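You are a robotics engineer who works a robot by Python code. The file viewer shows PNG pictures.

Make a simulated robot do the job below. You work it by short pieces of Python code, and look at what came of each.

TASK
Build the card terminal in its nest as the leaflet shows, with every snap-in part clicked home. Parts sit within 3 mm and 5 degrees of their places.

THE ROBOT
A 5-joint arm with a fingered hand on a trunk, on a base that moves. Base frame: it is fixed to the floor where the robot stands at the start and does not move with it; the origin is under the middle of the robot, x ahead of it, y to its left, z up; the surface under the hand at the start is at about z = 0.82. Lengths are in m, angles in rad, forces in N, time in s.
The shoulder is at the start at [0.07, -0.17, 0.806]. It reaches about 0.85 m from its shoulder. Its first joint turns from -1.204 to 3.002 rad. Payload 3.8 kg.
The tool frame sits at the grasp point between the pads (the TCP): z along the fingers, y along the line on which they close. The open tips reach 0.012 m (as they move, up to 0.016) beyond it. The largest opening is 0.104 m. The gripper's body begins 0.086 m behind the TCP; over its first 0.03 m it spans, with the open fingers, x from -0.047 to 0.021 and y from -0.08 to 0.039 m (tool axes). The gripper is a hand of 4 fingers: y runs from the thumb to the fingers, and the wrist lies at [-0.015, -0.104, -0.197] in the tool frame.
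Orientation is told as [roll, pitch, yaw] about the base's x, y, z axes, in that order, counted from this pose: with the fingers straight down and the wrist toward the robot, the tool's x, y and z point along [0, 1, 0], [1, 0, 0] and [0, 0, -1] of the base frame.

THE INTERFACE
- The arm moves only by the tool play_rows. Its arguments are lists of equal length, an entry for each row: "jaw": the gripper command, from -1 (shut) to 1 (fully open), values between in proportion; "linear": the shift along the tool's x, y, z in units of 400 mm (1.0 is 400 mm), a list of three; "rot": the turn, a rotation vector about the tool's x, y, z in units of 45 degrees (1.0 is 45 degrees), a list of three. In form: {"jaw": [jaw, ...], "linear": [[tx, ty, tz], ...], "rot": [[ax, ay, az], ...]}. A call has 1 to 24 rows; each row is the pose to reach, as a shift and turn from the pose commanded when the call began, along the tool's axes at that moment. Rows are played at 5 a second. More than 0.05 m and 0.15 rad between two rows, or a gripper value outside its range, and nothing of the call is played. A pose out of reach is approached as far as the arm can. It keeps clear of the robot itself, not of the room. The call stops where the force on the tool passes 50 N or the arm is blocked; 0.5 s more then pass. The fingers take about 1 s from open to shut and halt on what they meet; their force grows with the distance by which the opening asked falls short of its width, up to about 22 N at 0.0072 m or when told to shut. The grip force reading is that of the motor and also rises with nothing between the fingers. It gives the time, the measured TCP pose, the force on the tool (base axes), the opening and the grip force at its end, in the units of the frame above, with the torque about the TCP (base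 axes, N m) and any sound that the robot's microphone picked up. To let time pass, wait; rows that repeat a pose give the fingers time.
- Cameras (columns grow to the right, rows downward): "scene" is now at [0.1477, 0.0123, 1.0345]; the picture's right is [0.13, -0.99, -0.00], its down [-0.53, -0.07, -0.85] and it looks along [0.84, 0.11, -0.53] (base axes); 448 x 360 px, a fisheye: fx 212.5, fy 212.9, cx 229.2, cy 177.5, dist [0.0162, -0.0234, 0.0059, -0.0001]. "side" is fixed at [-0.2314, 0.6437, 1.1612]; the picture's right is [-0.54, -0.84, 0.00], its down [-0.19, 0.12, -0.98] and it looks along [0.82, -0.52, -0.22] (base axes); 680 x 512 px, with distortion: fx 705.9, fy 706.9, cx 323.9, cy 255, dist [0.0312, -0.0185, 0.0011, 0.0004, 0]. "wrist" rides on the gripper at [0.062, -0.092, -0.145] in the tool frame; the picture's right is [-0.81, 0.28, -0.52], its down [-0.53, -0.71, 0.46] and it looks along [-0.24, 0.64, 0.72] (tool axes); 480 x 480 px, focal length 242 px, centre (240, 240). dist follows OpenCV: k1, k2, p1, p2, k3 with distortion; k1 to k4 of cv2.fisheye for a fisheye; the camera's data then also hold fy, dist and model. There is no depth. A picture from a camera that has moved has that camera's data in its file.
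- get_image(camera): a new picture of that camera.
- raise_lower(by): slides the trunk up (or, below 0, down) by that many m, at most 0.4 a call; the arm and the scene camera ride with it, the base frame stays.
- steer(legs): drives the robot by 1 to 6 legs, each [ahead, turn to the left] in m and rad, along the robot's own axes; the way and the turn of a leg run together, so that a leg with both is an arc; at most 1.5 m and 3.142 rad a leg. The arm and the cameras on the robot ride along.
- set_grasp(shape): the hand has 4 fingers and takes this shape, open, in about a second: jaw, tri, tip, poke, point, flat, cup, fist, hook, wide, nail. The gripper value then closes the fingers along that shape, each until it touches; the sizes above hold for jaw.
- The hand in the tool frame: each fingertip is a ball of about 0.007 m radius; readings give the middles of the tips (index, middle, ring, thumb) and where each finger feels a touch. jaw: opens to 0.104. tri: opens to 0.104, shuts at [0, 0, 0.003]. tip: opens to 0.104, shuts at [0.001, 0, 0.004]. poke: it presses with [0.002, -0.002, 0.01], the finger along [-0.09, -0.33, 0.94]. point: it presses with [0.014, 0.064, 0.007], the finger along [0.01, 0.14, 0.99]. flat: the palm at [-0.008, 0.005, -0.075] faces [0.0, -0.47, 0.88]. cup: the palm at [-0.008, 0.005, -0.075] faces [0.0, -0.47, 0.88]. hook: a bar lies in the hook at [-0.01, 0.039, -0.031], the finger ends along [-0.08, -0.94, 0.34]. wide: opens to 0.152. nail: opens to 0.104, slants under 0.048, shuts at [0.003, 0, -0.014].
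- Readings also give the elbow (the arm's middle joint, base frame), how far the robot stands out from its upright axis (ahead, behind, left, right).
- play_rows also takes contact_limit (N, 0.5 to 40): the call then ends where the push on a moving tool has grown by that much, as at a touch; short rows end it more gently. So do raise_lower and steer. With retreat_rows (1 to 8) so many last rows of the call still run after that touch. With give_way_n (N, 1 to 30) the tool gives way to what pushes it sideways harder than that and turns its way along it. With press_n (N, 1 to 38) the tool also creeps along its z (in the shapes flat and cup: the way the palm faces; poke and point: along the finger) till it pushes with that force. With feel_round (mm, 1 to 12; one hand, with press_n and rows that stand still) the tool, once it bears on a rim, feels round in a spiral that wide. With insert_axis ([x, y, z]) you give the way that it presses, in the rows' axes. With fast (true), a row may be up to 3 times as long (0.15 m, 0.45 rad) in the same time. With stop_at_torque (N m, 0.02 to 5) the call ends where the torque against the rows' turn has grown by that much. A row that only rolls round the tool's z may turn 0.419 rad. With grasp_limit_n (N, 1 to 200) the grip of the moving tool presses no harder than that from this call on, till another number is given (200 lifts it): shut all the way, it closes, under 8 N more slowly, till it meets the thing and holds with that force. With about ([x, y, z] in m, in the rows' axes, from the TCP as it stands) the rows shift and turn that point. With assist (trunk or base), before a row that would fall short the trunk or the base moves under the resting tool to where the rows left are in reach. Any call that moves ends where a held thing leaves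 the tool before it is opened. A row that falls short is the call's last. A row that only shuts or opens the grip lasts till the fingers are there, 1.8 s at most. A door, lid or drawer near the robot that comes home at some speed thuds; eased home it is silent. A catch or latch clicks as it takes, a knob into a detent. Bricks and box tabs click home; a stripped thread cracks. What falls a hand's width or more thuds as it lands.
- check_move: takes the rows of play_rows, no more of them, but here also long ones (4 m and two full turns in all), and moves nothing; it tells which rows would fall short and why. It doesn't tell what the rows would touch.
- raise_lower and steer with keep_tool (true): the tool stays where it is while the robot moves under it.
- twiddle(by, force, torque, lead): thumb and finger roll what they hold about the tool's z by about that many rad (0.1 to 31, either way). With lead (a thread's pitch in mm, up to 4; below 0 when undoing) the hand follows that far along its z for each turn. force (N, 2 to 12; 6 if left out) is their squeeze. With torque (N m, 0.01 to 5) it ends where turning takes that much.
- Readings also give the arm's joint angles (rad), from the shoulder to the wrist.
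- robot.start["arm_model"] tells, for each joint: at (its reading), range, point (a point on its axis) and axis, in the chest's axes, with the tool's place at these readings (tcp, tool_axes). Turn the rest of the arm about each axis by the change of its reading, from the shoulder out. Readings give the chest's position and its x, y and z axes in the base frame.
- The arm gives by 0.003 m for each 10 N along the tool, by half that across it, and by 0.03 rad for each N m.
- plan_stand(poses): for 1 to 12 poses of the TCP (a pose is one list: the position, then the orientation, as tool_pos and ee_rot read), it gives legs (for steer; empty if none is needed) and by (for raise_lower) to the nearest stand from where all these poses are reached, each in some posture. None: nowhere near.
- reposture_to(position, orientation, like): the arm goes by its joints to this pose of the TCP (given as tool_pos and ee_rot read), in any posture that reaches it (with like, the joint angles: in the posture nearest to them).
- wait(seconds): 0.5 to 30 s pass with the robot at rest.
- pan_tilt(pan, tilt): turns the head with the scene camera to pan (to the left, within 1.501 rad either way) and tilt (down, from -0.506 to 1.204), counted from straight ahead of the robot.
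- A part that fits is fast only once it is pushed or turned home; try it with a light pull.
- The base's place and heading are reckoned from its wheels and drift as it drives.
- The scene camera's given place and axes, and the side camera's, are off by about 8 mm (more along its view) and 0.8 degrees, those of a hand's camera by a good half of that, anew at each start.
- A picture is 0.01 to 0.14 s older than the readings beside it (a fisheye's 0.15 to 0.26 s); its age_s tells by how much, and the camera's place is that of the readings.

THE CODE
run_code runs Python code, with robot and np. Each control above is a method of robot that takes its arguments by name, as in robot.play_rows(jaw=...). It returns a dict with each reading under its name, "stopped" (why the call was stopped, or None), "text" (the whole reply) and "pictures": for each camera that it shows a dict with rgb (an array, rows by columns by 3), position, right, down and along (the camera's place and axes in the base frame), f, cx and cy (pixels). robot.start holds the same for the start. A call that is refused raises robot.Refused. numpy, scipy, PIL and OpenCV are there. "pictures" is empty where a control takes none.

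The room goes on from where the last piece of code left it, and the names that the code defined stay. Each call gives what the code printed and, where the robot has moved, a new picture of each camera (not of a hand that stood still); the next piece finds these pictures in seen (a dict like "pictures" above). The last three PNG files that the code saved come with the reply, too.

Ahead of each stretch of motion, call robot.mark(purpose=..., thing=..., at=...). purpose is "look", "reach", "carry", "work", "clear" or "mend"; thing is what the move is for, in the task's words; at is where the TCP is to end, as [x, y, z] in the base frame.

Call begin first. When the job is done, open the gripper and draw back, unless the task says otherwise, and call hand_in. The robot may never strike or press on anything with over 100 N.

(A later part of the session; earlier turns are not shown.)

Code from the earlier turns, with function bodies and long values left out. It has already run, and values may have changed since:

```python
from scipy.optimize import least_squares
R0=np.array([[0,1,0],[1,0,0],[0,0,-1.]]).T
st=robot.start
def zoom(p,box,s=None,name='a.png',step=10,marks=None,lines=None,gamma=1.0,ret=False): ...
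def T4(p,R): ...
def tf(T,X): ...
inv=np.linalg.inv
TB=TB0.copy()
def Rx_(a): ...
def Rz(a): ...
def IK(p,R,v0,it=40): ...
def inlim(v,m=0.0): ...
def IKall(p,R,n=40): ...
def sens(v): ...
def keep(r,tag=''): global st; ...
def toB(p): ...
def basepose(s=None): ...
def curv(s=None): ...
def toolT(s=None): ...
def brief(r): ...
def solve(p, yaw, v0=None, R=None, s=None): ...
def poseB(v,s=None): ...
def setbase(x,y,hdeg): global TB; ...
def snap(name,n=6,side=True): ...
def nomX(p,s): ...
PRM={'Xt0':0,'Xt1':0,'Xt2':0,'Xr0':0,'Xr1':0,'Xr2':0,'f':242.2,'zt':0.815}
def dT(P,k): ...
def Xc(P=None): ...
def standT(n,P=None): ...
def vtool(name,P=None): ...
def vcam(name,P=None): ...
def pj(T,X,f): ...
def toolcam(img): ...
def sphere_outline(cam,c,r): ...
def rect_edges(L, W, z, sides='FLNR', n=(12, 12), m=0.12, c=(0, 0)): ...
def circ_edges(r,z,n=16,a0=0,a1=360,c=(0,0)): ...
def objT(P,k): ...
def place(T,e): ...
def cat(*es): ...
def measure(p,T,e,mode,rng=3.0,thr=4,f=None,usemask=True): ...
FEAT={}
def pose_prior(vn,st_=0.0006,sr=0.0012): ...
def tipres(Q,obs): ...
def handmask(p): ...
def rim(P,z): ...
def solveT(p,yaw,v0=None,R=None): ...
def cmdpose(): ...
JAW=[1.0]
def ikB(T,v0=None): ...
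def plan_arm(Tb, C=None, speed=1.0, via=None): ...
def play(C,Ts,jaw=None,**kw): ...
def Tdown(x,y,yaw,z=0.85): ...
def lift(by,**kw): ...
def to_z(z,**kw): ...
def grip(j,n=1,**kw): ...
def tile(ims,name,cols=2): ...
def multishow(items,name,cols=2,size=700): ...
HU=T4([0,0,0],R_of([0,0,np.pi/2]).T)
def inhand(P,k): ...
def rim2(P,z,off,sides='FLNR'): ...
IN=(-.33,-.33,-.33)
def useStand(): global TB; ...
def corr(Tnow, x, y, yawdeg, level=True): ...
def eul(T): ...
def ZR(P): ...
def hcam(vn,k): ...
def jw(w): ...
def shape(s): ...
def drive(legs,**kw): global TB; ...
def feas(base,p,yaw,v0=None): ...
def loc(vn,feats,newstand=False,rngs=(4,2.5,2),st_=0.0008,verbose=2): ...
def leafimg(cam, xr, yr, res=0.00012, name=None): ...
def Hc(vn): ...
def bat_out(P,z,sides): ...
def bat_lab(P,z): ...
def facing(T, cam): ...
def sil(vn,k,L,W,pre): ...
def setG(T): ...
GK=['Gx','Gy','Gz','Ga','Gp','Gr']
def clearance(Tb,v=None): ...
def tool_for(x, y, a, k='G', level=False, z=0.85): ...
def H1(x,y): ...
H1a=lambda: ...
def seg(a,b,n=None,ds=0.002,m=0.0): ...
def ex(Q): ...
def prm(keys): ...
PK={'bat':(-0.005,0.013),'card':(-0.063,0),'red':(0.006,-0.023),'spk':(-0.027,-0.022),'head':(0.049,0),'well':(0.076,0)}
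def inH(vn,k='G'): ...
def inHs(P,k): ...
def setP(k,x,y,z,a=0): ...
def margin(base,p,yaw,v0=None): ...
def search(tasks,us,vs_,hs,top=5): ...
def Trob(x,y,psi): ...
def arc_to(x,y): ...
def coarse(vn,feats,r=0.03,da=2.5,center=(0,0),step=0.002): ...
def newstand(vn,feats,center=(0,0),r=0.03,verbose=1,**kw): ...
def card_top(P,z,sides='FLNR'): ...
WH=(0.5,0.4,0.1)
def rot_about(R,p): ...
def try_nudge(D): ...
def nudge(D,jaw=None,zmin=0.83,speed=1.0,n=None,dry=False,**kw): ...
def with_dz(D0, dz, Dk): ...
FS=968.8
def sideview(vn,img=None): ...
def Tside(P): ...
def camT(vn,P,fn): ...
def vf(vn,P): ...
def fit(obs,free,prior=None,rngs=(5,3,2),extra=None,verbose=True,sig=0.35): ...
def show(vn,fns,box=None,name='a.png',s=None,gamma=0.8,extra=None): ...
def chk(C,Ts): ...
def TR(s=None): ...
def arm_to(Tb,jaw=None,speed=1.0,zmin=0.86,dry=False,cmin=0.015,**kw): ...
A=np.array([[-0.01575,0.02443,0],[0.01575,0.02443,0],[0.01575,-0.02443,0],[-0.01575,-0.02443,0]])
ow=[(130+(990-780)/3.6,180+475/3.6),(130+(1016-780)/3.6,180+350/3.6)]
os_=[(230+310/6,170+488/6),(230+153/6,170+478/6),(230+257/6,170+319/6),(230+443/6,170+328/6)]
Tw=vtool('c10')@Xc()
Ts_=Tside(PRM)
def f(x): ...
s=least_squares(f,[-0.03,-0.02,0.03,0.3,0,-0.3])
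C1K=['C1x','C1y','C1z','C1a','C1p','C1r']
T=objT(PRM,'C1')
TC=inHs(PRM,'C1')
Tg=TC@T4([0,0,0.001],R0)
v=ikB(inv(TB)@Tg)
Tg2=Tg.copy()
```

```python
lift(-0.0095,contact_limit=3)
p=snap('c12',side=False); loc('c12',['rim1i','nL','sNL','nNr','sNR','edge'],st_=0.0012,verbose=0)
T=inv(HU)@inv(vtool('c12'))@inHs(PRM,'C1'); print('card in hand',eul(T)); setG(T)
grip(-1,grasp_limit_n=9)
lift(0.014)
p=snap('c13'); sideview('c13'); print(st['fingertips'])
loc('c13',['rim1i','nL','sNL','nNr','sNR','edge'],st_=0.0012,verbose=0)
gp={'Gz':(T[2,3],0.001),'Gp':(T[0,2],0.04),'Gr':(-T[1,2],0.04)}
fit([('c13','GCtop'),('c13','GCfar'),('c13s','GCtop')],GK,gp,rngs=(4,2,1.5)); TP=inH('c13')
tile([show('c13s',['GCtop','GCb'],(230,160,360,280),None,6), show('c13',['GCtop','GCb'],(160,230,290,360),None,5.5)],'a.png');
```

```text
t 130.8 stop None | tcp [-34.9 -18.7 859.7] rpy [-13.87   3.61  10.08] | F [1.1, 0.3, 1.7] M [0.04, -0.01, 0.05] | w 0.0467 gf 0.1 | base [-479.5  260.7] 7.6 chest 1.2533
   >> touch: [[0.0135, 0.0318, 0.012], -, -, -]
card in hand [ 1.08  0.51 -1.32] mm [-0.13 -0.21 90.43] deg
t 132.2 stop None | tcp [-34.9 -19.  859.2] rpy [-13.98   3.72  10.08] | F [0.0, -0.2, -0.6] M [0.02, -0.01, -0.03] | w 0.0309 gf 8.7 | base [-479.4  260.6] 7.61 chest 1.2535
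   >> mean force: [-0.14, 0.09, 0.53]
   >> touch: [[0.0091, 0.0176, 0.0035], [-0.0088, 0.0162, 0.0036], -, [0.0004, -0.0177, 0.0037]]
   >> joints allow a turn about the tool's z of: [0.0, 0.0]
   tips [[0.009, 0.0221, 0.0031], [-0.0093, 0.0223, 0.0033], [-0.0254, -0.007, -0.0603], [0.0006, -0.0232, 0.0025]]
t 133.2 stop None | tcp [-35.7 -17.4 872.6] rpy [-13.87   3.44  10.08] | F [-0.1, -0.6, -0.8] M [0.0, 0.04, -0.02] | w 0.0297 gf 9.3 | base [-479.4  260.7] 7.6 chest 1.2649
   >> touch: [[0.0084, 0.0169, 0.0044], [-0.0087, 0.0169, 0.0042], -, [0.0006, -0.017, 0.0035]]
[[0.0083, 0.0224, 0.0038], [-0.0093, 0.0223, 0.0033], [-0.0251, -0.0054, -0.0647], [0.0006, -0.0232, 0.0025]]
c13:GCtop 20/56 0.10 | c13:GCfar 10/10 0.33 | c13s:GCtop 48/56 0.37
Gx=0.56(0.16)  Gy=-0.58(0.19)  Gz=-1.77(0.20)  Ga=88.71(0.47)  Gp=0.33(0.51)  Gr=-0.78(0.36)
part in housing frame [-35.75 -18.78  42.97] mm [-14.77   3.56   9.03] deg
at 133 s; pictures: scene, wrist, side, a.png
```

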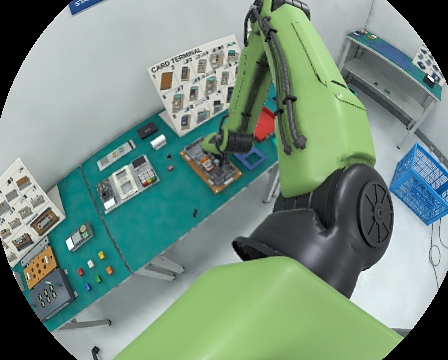

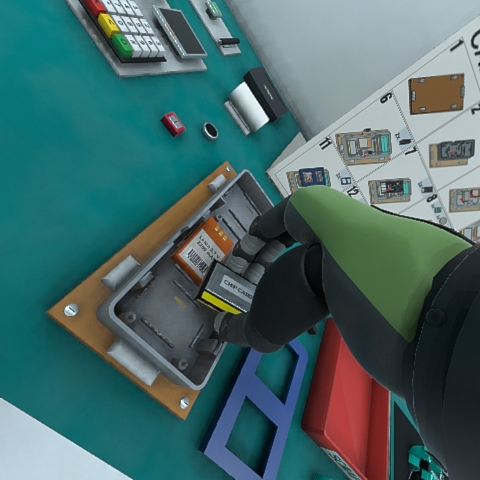

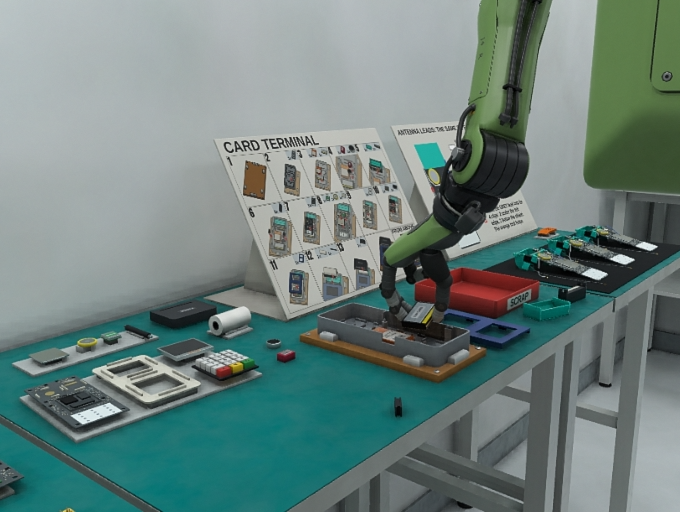

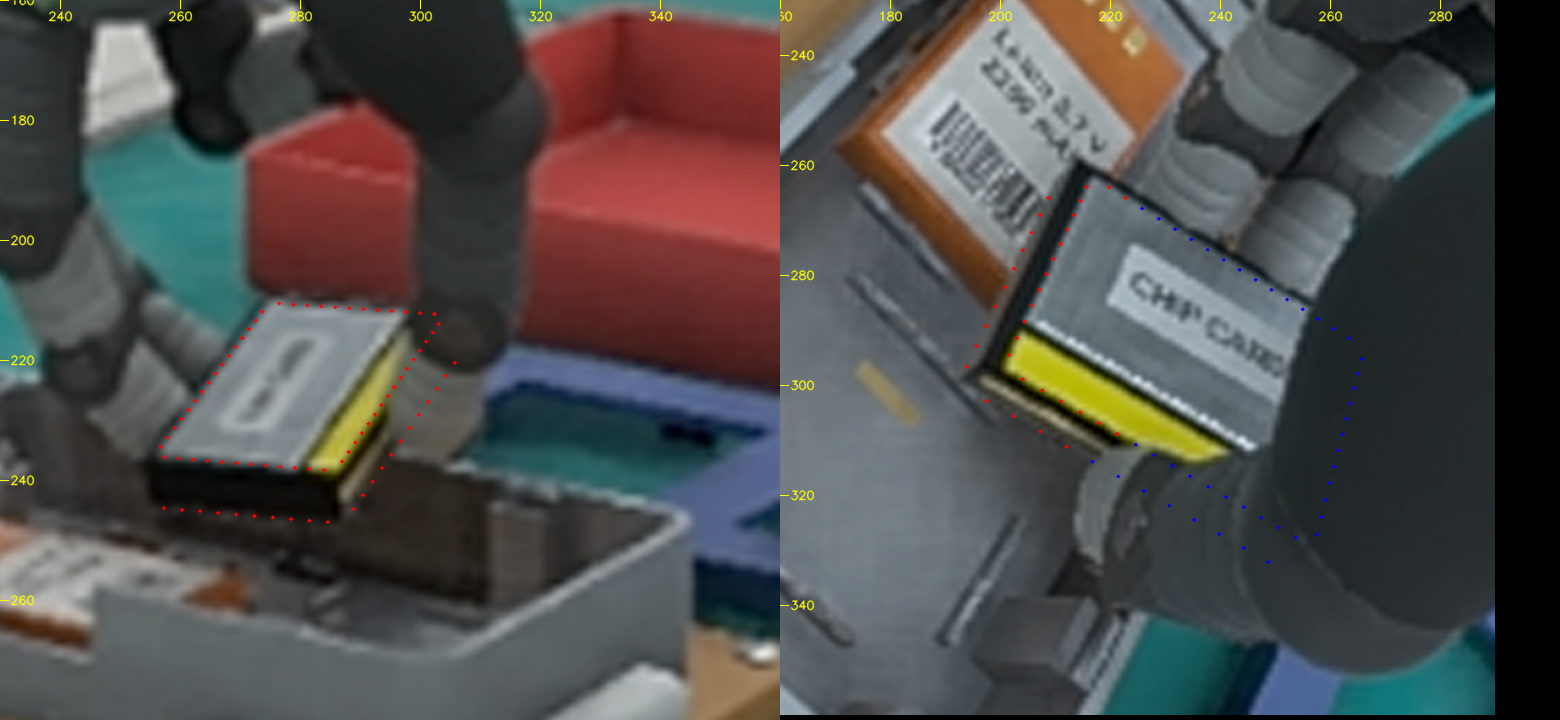

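```python
PRM.update({'Cx':0.13991,'Cy':-0.30638,'Ca':np.radians(1.97),'CbF':0.017,'CbN':-0.017,'CbL':0.027,'CbR':-0.027})
DARK=(0,-0.5,-0.5)
def cb(P,z,sd): return rect_edges(P['CbF']-P['CbN'],P['CbL']-P['CbR'],z,sd,(10,14),0.1,c=((P['CbF']+P['CbN'])/2,(P['CbL']+P['CbR'])/2))
FEAT['Cbt']=(lambda P:place(objT(P,'C'),cb(P,P['zt']+P['CH']-0.0005,'FR')),DARK,12)
FEAT['Cbb']=(lambda P:place(objT(P,'C'),cb(P,P['zt'],'LN')),DARK,8)
fit([(v,f) for v in['c2','c3','c4'] for f in['Cbt','Cbb']],['CbF','CbN','CbL','CbR'],rngs=(2.5,1.5))
multishow([('c3',['Cbt','Cbb'],(165,265,255,345)),('c2',['Cbt','Cbb'],(145,285,225,360))],'a.png')
Tt=T4([*H1(PK['card'][0]-0.0005,0),0.85],Rz(PRM['H1a']))@inv(inhand(PRM,'G')); Tt[:3,3]-=[0.001,-0.0008,0]
arm_to(Tt,speed=0.45,zmin=0.871)
p=snap('c14'); sideview('c14'); print(st['fingertips'])
loc('c14',['rim1i','nL','sNL','nNr','sNR','edge','pH','pW'],st_=0.0012,verbose=1)
fit([('c14','GCtop'),('c14','GCfar'),('c14s','GCtop')],GK,gp,rngs=(3,2,1.5)); TP=inH('c14')
tile([show('c14s',['GCtop'],(230,160,360,280),None,6), show('c14',['GCtop','rim1i'],(120,200,320,400),None,3.6)],'b.png');
```

```text
c2:Cbt 18/24 0.18 | c2:Cbb 21/24 0.74 | c3:Cbt 12/24 0.10 | c3:Cbb 18/24 0.18 | c4:Cbt 3/24 0.20 | c4:Cbb 14/24 0.29
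CbF=18.41(0.12)  CbN=-16.89(0.13)  CbL=26.56(0.11)  CbR=-27.58(0.31)
rows 7 z min 0.8767 end 0.9029 v [-0.95  1.99  2.35 -0.84  2.09  1.27] clear 0.162 leaflet
t 135.1 stop None | tcp [-63.2   2.  903.2] rpy [ 0.86 -0.11  1.15] | F [-0.2, -0.2, -0.2] M [-0.01, 0.0, -0.04] | w 0.0297 gf 9.0 | base [-479.3  260.6] 7.61 chest 1.2681
   >> touch: [[0.0078, 0.0167, 0.0043], [-0.0079, 0.017, 0.004], -, [0.0002, -0.0168, 0.0027]]
   >> joints allow a turn about the tool's z of: [0.0, 0.0]
[[0.0083, 0.0224, 0.0038], [-0.0093, 0.0223, 0.0033], [-0.0248, -0.0046, -0.0661], [0.0006, -0.0232, 0.0025]]
c14:rim1i 51/78 0.51 | c14:nL 30/30 0.30 | c14:sNL 10/10 0.47 | c14:nNr 8/8 1.06 | c14:sNR 10/10 0.45 | c14:edge 17/60 0.10 | c14:pH 5/10 1.09 | c14:pW 0/10 0.00

c14:GCtop 19/56 0.08 | c14:GCfar 10/10 0.14 | c14s:GCtop 44/56 0.25
Gx=0.51(0.14)  Gy=-0.62(0.18)  Gz=-1.43(0.14)  Ga=89.06(0.51)  Gp=0.32(0.43)  Gr=-1.29(0.31)
part in housing frame [-64.17   0.74  73.21] mm [-0.49  0.29  0.48] deg
at 135 s; pictures: scene, wrist, side, a.png, b.png
```

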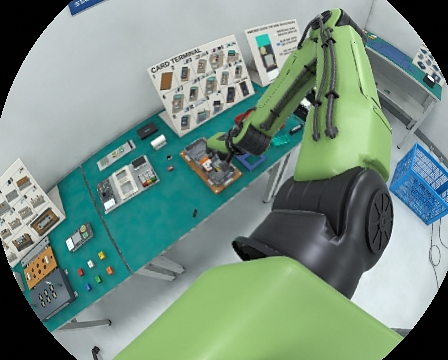

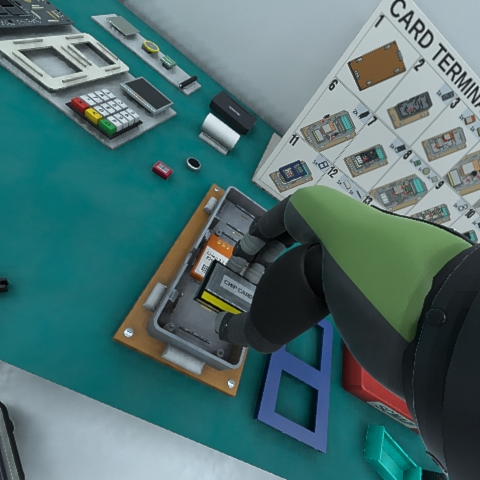

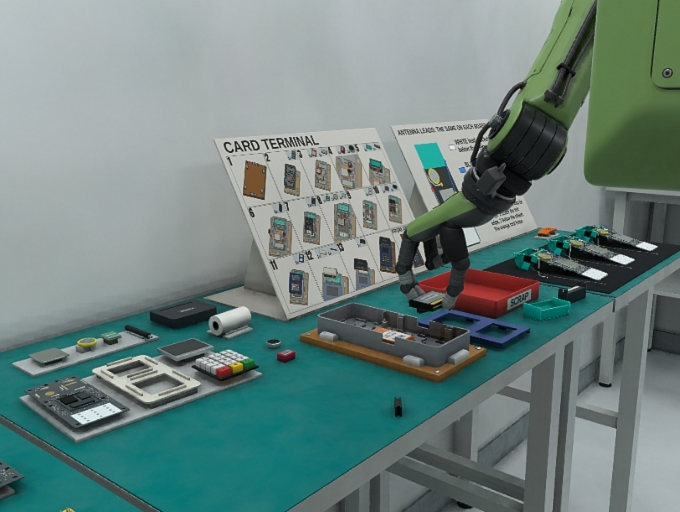

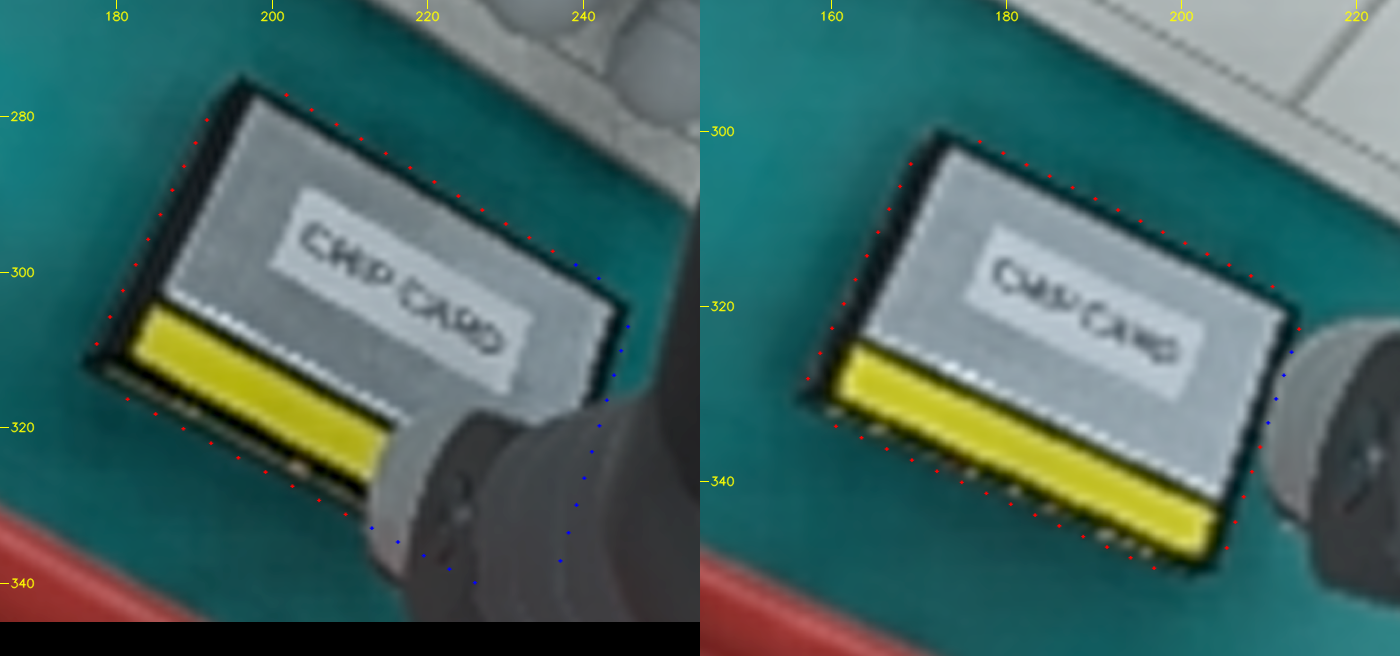

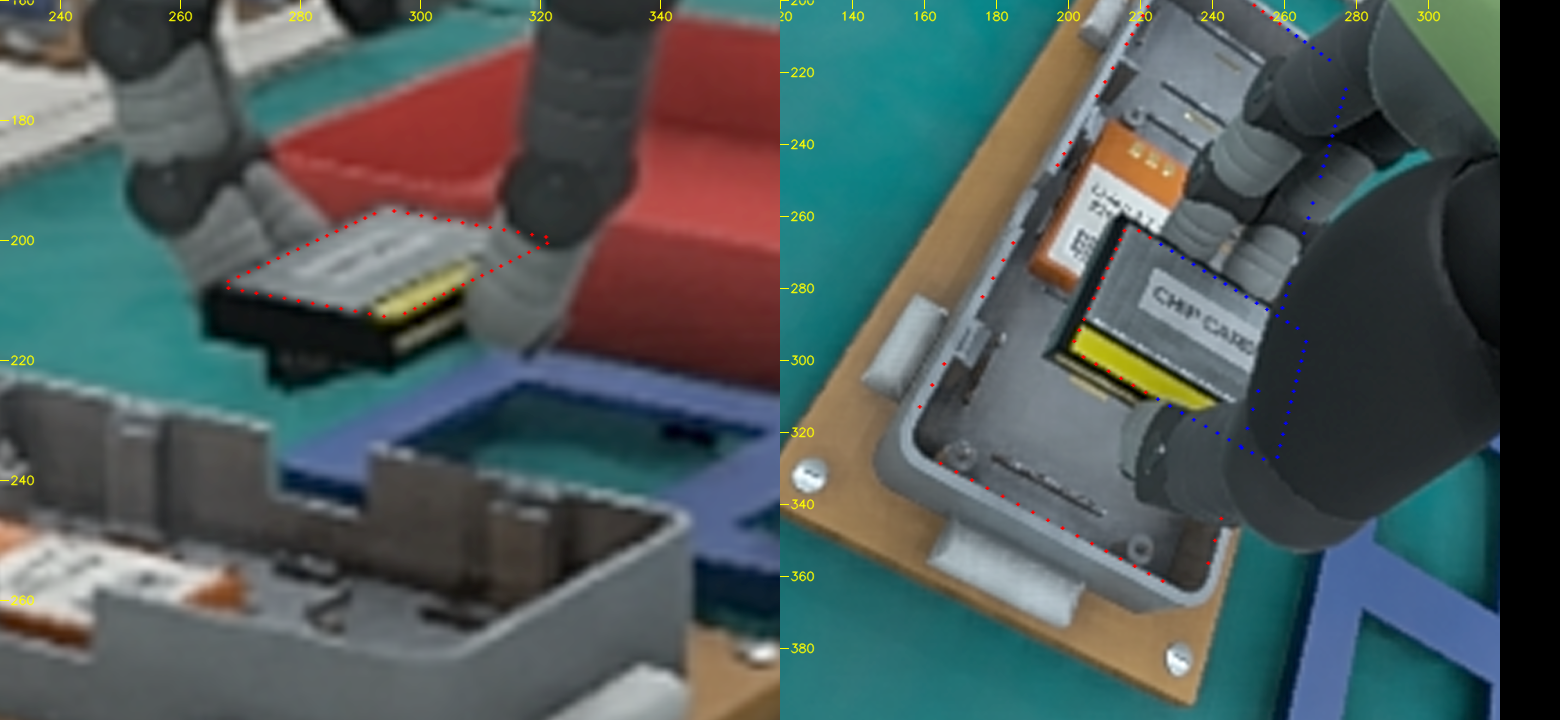

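```python
def refitH(views,feats,extra_obs=()):
    pri={}
    for v in views: pri.update(pose_prior(v,0.001,0.0015))
    fit([(v,f) for v in views for f in feats]+list(extra_obs),['H1x','H1y','H1a']+list(pri),pri,rngs=(2.5,1.5),verbose=1)
FEAT['nNb']=(lambda P:cat(seg((-P['NL']/2,0.057,P['zt']),(-P['NL']/2,-0.057,P['zt']),20)),(0.5,-0.2,-0.6),8)
FEAT['rim1LF']=(lambda P:place(objT(P,'H1'),rim2(P,ZR(P),-P['Hwi'],'NLF')),IN,10)
refitH(['c10','c11','c14'],['rim1i','nLb','nNb','nNt','sNL','sNR','edge'],[('c8s','rim1')])
fit([('c14','GCtop'),('c14','GCfar'),('c14s','GCtop')],GK,gp,rngs=(2,1.5)); TP=inH('c14')
multishow([('c14',['rim1i','nLb','nNb','nNt','sNL','sNR'],(110,170,290,400)),('c10',['rim1i','nLb','nNb','nNt','sNL','sNR'],(60,170,290,420))],'a.png',size=850)
```

```text
c10:rim1i 58/78 0.21 | c10:nLb 30/30 0.33 | c10:nNb 20/20 0.12 | c10:nNt 20/20 0.28 | c10:sNL 9/10 0.95 | c10:sNR 10/10 0.31 | c10:edge 8/60 0.25 | c11:rim1i 50/78 0.16 | c11:nLb 30/30 0.15 | c11:nNb 20/20 0.11 | c11:nNt 20/20 0.25 | c11:sNL 10/10 0.71 | c11:sNR 10/10 0.34 | c11:edge 6/60 0.93 | c14:rim1i 51/78 0.29 | c14:nLb 30/30 0.20 | c14:nNb 20/20 0.43 | c14:nNt 20/20 0.23 | c14:sNL 10/10 0.60 | c14:sNR 10/10 0.23 | c14:edge 17/60 0.24 | c8s:rim1 84/86 0.36
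H1x=0.11(0.07)  H1y=-0.90(0.09)  H1a=-0.03(0.06)
c14:GCtop 18/56 0.10 | c14:GCfar 10/10 0.23 | c14s:GCtop 44/56 0.31
Gx=0.31(0.14)  Gy=-0.84(0.19)  Gz=-0.78(0.15)  Ga=89.19(0.53)  Gp=0.47(0.45)  Gr=-1.37(0.33)
part in housing frame [-64.35   1.6   73.26] mm [-0.55  0.36  0.33] deg
at 135 s; pictures: a.png
```

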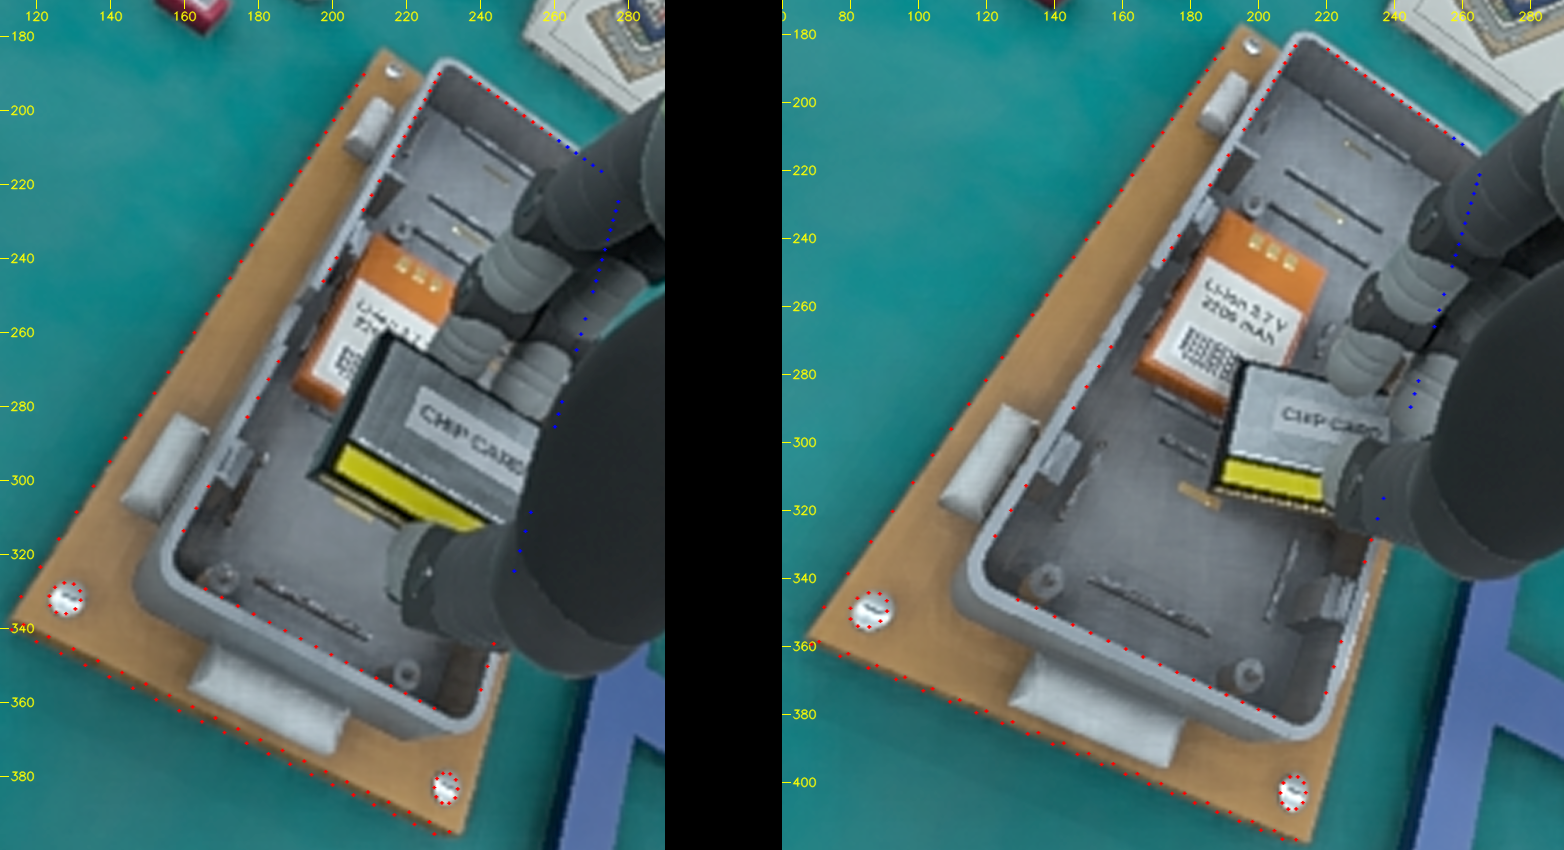

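```python
nudge(corr(TP,*H1(-0.0637,0.0002),H1a(),level=False))
to_z(0.864,contact_limit=2.5)
p=snap('c15'); sideview('c15'); print(st['fingertips'])
loc('c15',['rim1i','nLb','nNb','sNR','edge'],st_=0.0012,verbose=1)
fit([('c15','GCtop'),('c15','GCfar'),('c15s','GCtop')],GK,gp,rngs=(2,1.5)); TP=inH('c15')
tile([show('c15s',['GCtop'],(230,180,360,300),None,6), show('c15',['GCtop','rim1i'],(120,200,320,400),None,3.6)],'b.png');
```

```text
nudge mm [ 0.65 -1.4  -0.76] chest off -2.1
t 135.8 stop None | tcp [-62.7  -1.5 902.6] rpy [ 0.92 -0.29  0.63] | F [0.5, 0.9, 0.0] M [0.02, 0.01, 0.01] | w 0.0297 gf 8.9 | base [-479.3  260.5] 7.61 chest 1.2674
   >> touch: [[0.0083, 0.0176, 0.0032], [-0.0081, 0.0167, 0.0041], -, [0.0002, -0.0168, 0.002]]
   >> joints allow a turn about the tool's z of: [0.0, 0.0]
t 138.6 stop None | tcp [-62.4  -0.3 863.9] rpy [ 0.92 -0.29  0.63] | F [0.2, -0.3, -1.1] M [0.0, -0.01, 0.0] | w 0.0297 gf 9.1 | base [-479.2  260.4] 7.6 chest 1.2289
   >> touch: [[0.0084, 0.0167, 0.0049], [-0.008, 0.0165, 0.0042], -, [0.0001, -0.0178, 0.0036]]
[[0.0083, 0.0224, 0.0038], [-0.0093, 0.0223, 0.0033], [-0.0248, -0.0046, -0.0661], [0.0006, -0.0232, 0.0025]]
c15:rim1i 50/78 0.22 | c15:nLb 30/30 0.14 | c15:nNb 20/20 0.63 | c15:sNR 10/10 0.41 | c15:edge 14/60 0.16

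c15:GCtop 20/56 0.07 | c15:GCfar 10/10 0.11 | c15s:GCtop 45/56 0.34
Gx=0.36(0.14)  Gy=-0.91(0.18)  Gz=-0.80(0.15)  Ga=88.75(0.51)  Gp=0.68(0.43)  Gr=-1.47(0.34)
part in housing frame [-63.16  -0.17  34.53] mm [-0.58  0.43 -0.55] deg
at 139 s; pictures: scene, wrist, side, b.png
```

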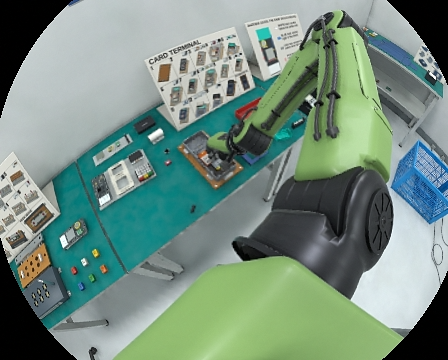

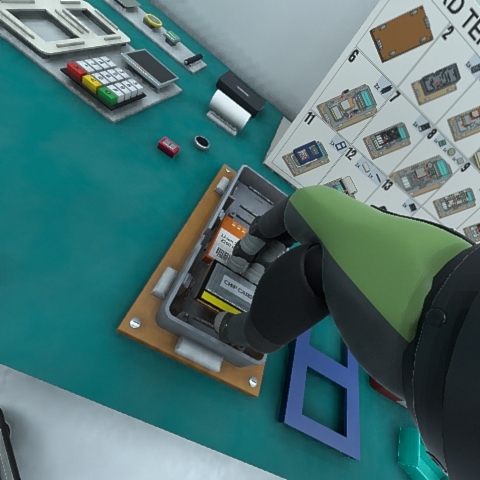

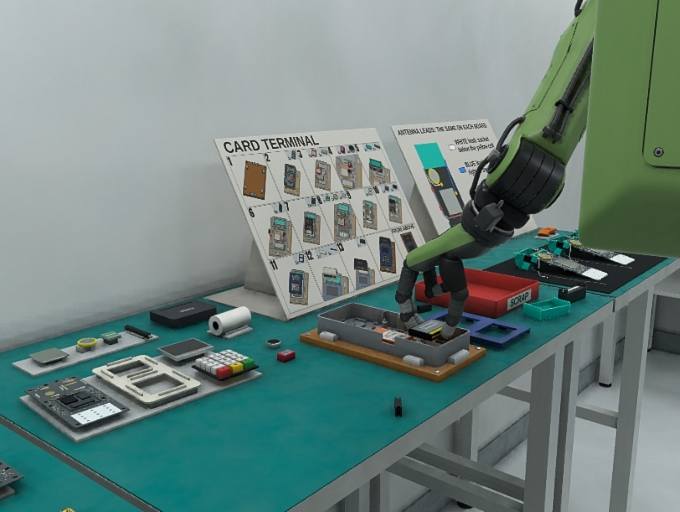

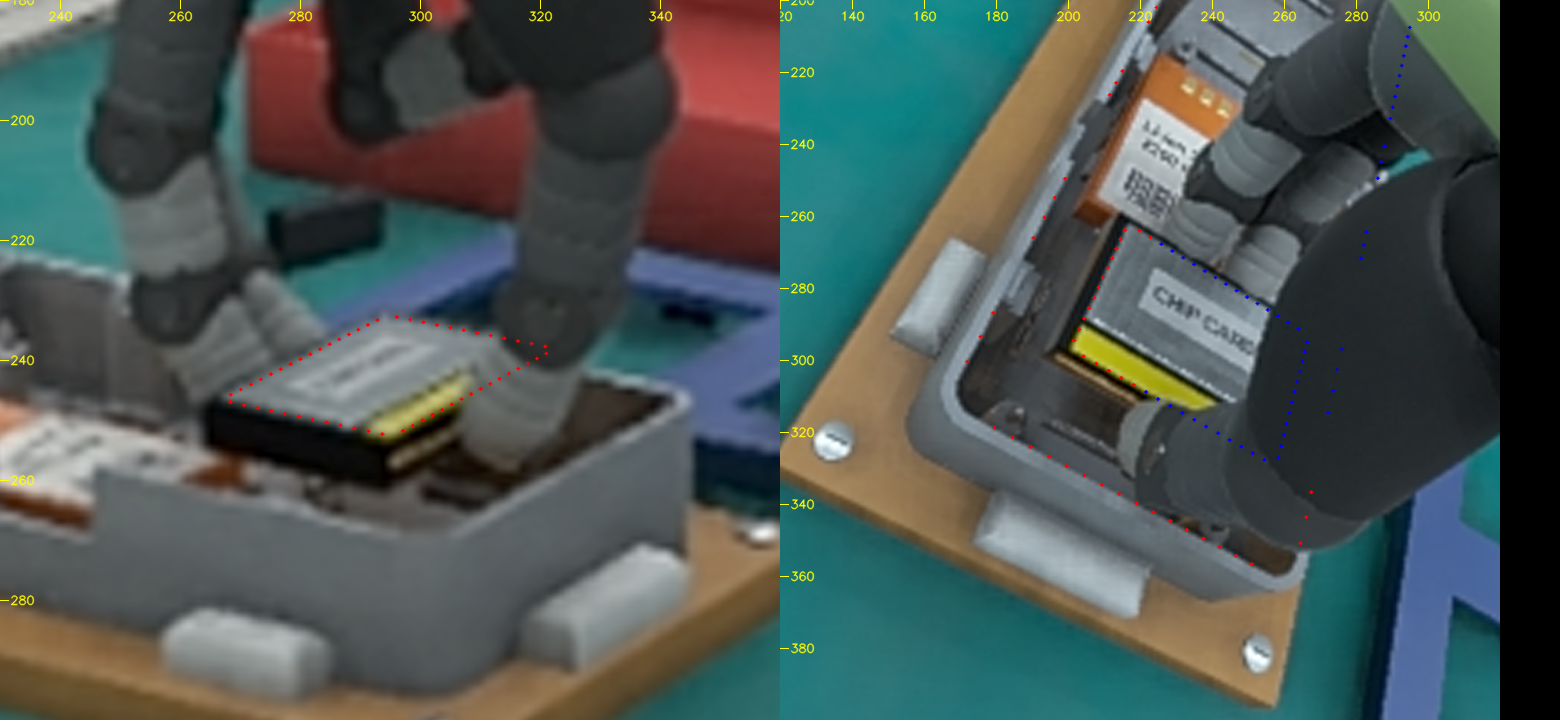

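```python
r=lift(-0.016,contact_limit=2); print(r['fingertips'])
p=snap('c16'); sideview('c16')
loc('c16',['rim1i','nLb','nNb','sNR','edge'],st_=0.0012,verbose=1)
fit([('c16','GCtop'),('c16','GCfar'),('c16s','GCtop')],GK,gp,rngs=(2,1.5)); TP=inH('c16')
tile([show('c16s',['GCtop'],(230,180,360,300),None,6), show('c16',['GCtop','rim1i'],(120,200,320,400),None,3.6)],'b.png');
```

```text
t 140.2 stop the force on the tool changed by as much as was asked; the commanded pose is now the measured one | tcp [-62.1  -0.7 853.1] rpy [ 0.92 -0.29  0.63] | F [0.0, 0.6, -0.1] M [0.01, -0.02, -0.01] | w 0.0309 gf 8.8 | base [-479.2  260.5] 7.59 chest 1.2168
   >> touch: [[0.0088, 0.0172, 0.0032], [-0.0088, 0.0162, 0.0037], -, [0.0002, -0.0182, 0.0024]]
   >> stopped: the force on the tool changed by as much as was asked; the commanded pose is now the measured one
[[0.0087, 0.0215, 0.0028], [-0.0088, 0.0207, 0.0034], [-0.0248, -0.0046, -0.0661], [0.0006, -0.0232, 0.0025]]
c16:rim1i 46/78 0.46 | c16:nLb 30/30 0.15 | c16:nNb 20/20 0.59 | c16:sNR 10/10 0.43 | c16:edge 13/60 0.23

c16:GCtop 18/56 0.08 | c16:GCfar 10/10 0.14 | c16s:GCtop 44/56 0.23
Gx=0.71(0.15)  Gy=-1.14(0.19)  Gz=-0.53(0.15)  Ga=89.19(0.51)  Gp=0.35(0.44)  Gr=0.37(0.32)
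part in housing frame [-62.7   -0.87  22.71] mm [ 1.26  0.09 -0.1 ] deg
at 140 s; pictures: scene, wrist, side, b.png
```

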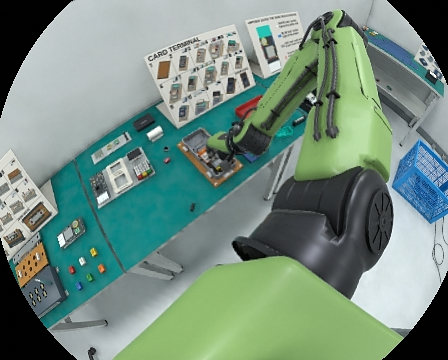

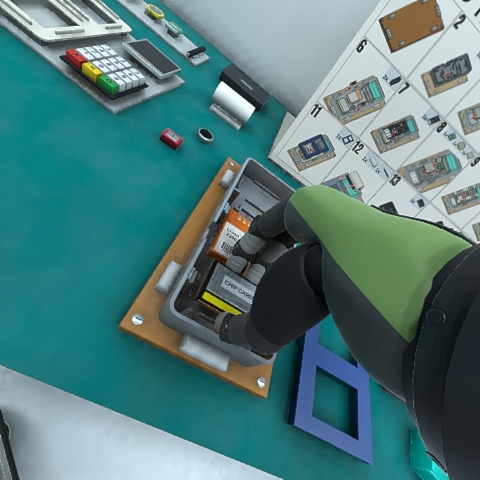

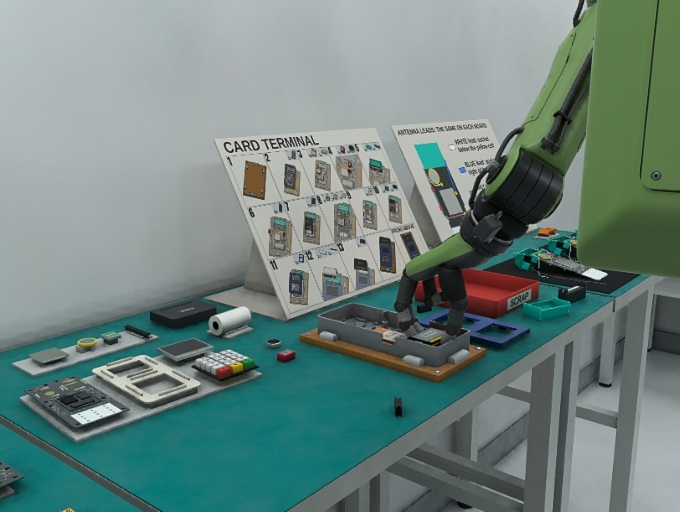

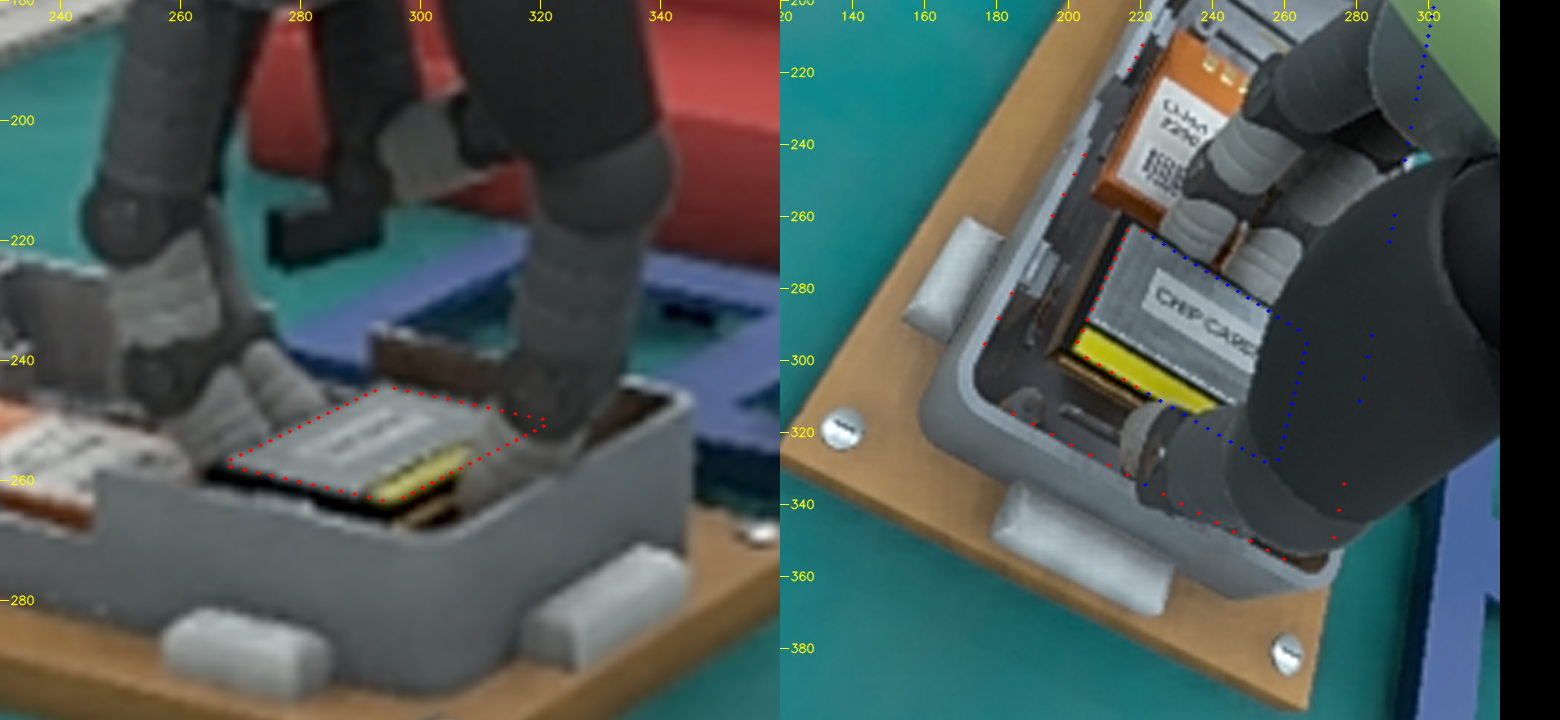

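```python
nudge(T4([-0.0008,0.0009,0],np.eye(3)))
grip(jw(0.0375))
lift(0.012)
p=snap('c17'); sideview('c17')
loc('c17',['rim1i','nLb','nNb','sNR','edge'],st_=0.0012,verbose=1)
setP('C1',-0.0637,0,0.013)
fit([('c17','C1top')],C1K,{'C1z':(0.013,0.002),'C1p':(0,0.05),'C1r':(0,0.05)},rngs=(4,2,1.5))
tile([show('c17s',['C1top'],(230,180,360,300),None,6), show('c17',['C1top','rim1i'],(140,220,300,380),None,4.5)],'b.png');
```

```text
nudge mm [-0.8   0.9   0.49] chest off 0.5
t 140.7 stop None | tcp [-64.   -1.  852.1] rpy [ 0.92 -0.17  0.63] | F [1.8, -0.3, 0.8] M [-0.01, 0.01, -0.01] | w 0.0312 gf 9.6 | base [-479.4  260.5] 7.58 chest 1.2167
   >> touch: [[0.0089, 0.0167, 0.0038], [-0.0087, 0.0166, 0.0039], -, [-0.0007, -0.0197, 0.0012]]
   >> joints allow a turn about the tool's z of: [0.0, 0.0]
t 142.0 stop None | tcp [-63.8  -0.6 852.2] rpy [ 0.8  -0.17  0.74] | F [3.2, 0.9, 2.1] M [-0.01, 0.0, 0.04] | w 0.0358 gf 0.1 | base [-479.5  260.5] 7.58 chest 1.2167
   >> mean force: [2.7, 0.32, 1.68]
   >> touch: [[0.0075, 0.0258, 0.0083], [-0.0066, 0.0266, 0.0074], -, [-0.001, -0.0307, -0.0023]]
   >> joints allow a turn about the tool's z of: [0.0, 0.0]
   tips [[0.0092, 0.0242, 0.0036], [-0.0095, 0.0243, 0.004], [-0.0248, -0.0046, -0.0661], [-0.0015, -0.0234, 0.0023]]
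t 143.1 stop None | tcp [-61.8   0.5 863.6] rpy [ 0.92 -0.29  0.63] | F [2.8, -0.2, 3.2] M [-0.04, 0.13, -0.03] | w 0.038 gf 0.0 | base [-479.3  260.4] 7.58 chest 1.2307
   >> touch: [-, -, -, [0.0032, -0.0332, 0.0087]]
c17:rim1i 42/78 0.49 | c17:nLb 30/30 0.10 | c17:nNb 20/20 0.46 | c17:sNR 10/10 0.35 | c17:edge 14/60 0.25

c17:C1top 32/56 0.09
C1x=-63.15(0.93)  C1y=0.14(0.41)  C1z=14.43(1.78)  C1a=1.00(0.81)  C1p=-4.34(1.50)  C1r=-0.72(1.85)
at 143 s; pictures: scene, wrist, side, b.png
```

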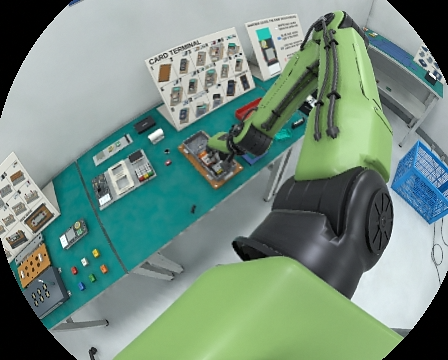

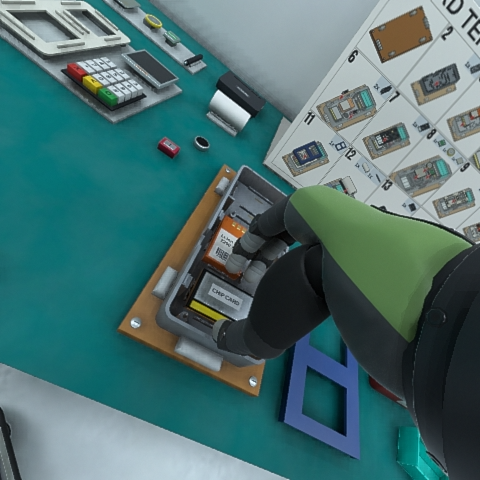

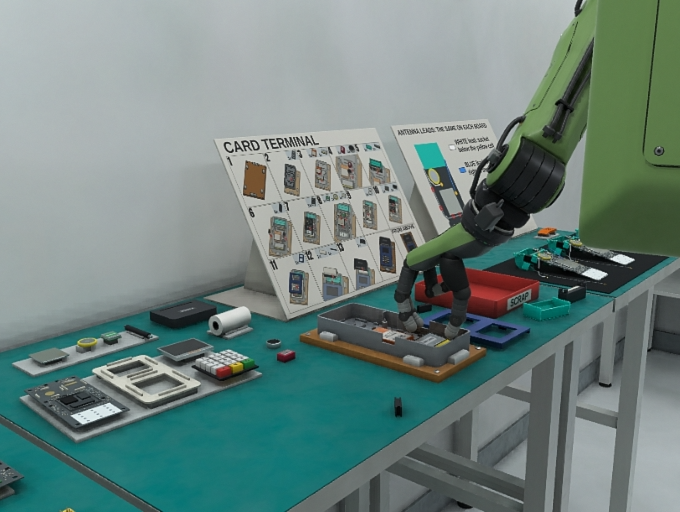

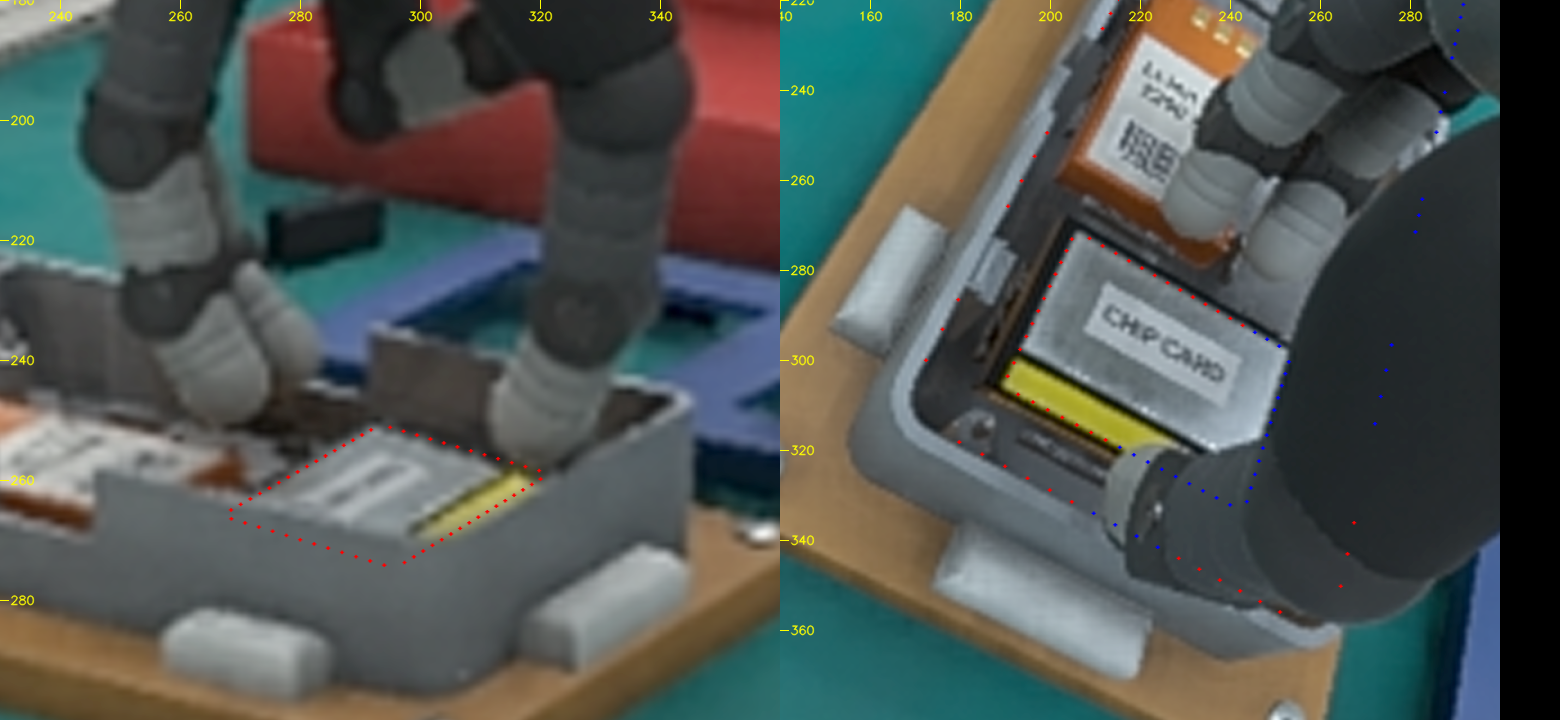

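```python
import inspect
print(FEAT['C1top'], C1K)
p=snap('c18'); sideview('c18')
zoom(p,(0,0,480,480),2.2,'a.png',40)
show('c17',['C1top','rim1i'],name='b.png')
zoom(p['side'],(0,0,680,512),2,'c.png',40)
```

```text
(<function <lambda> at 0x7f2afe760c20>, (0.5, 0.4, 0.1), 25) ['C1x', 'C1y', 'C1z', 'C1a', 'C1p', 'C1r']
at 143 s; pictures: a.png, b.png, c.png
```

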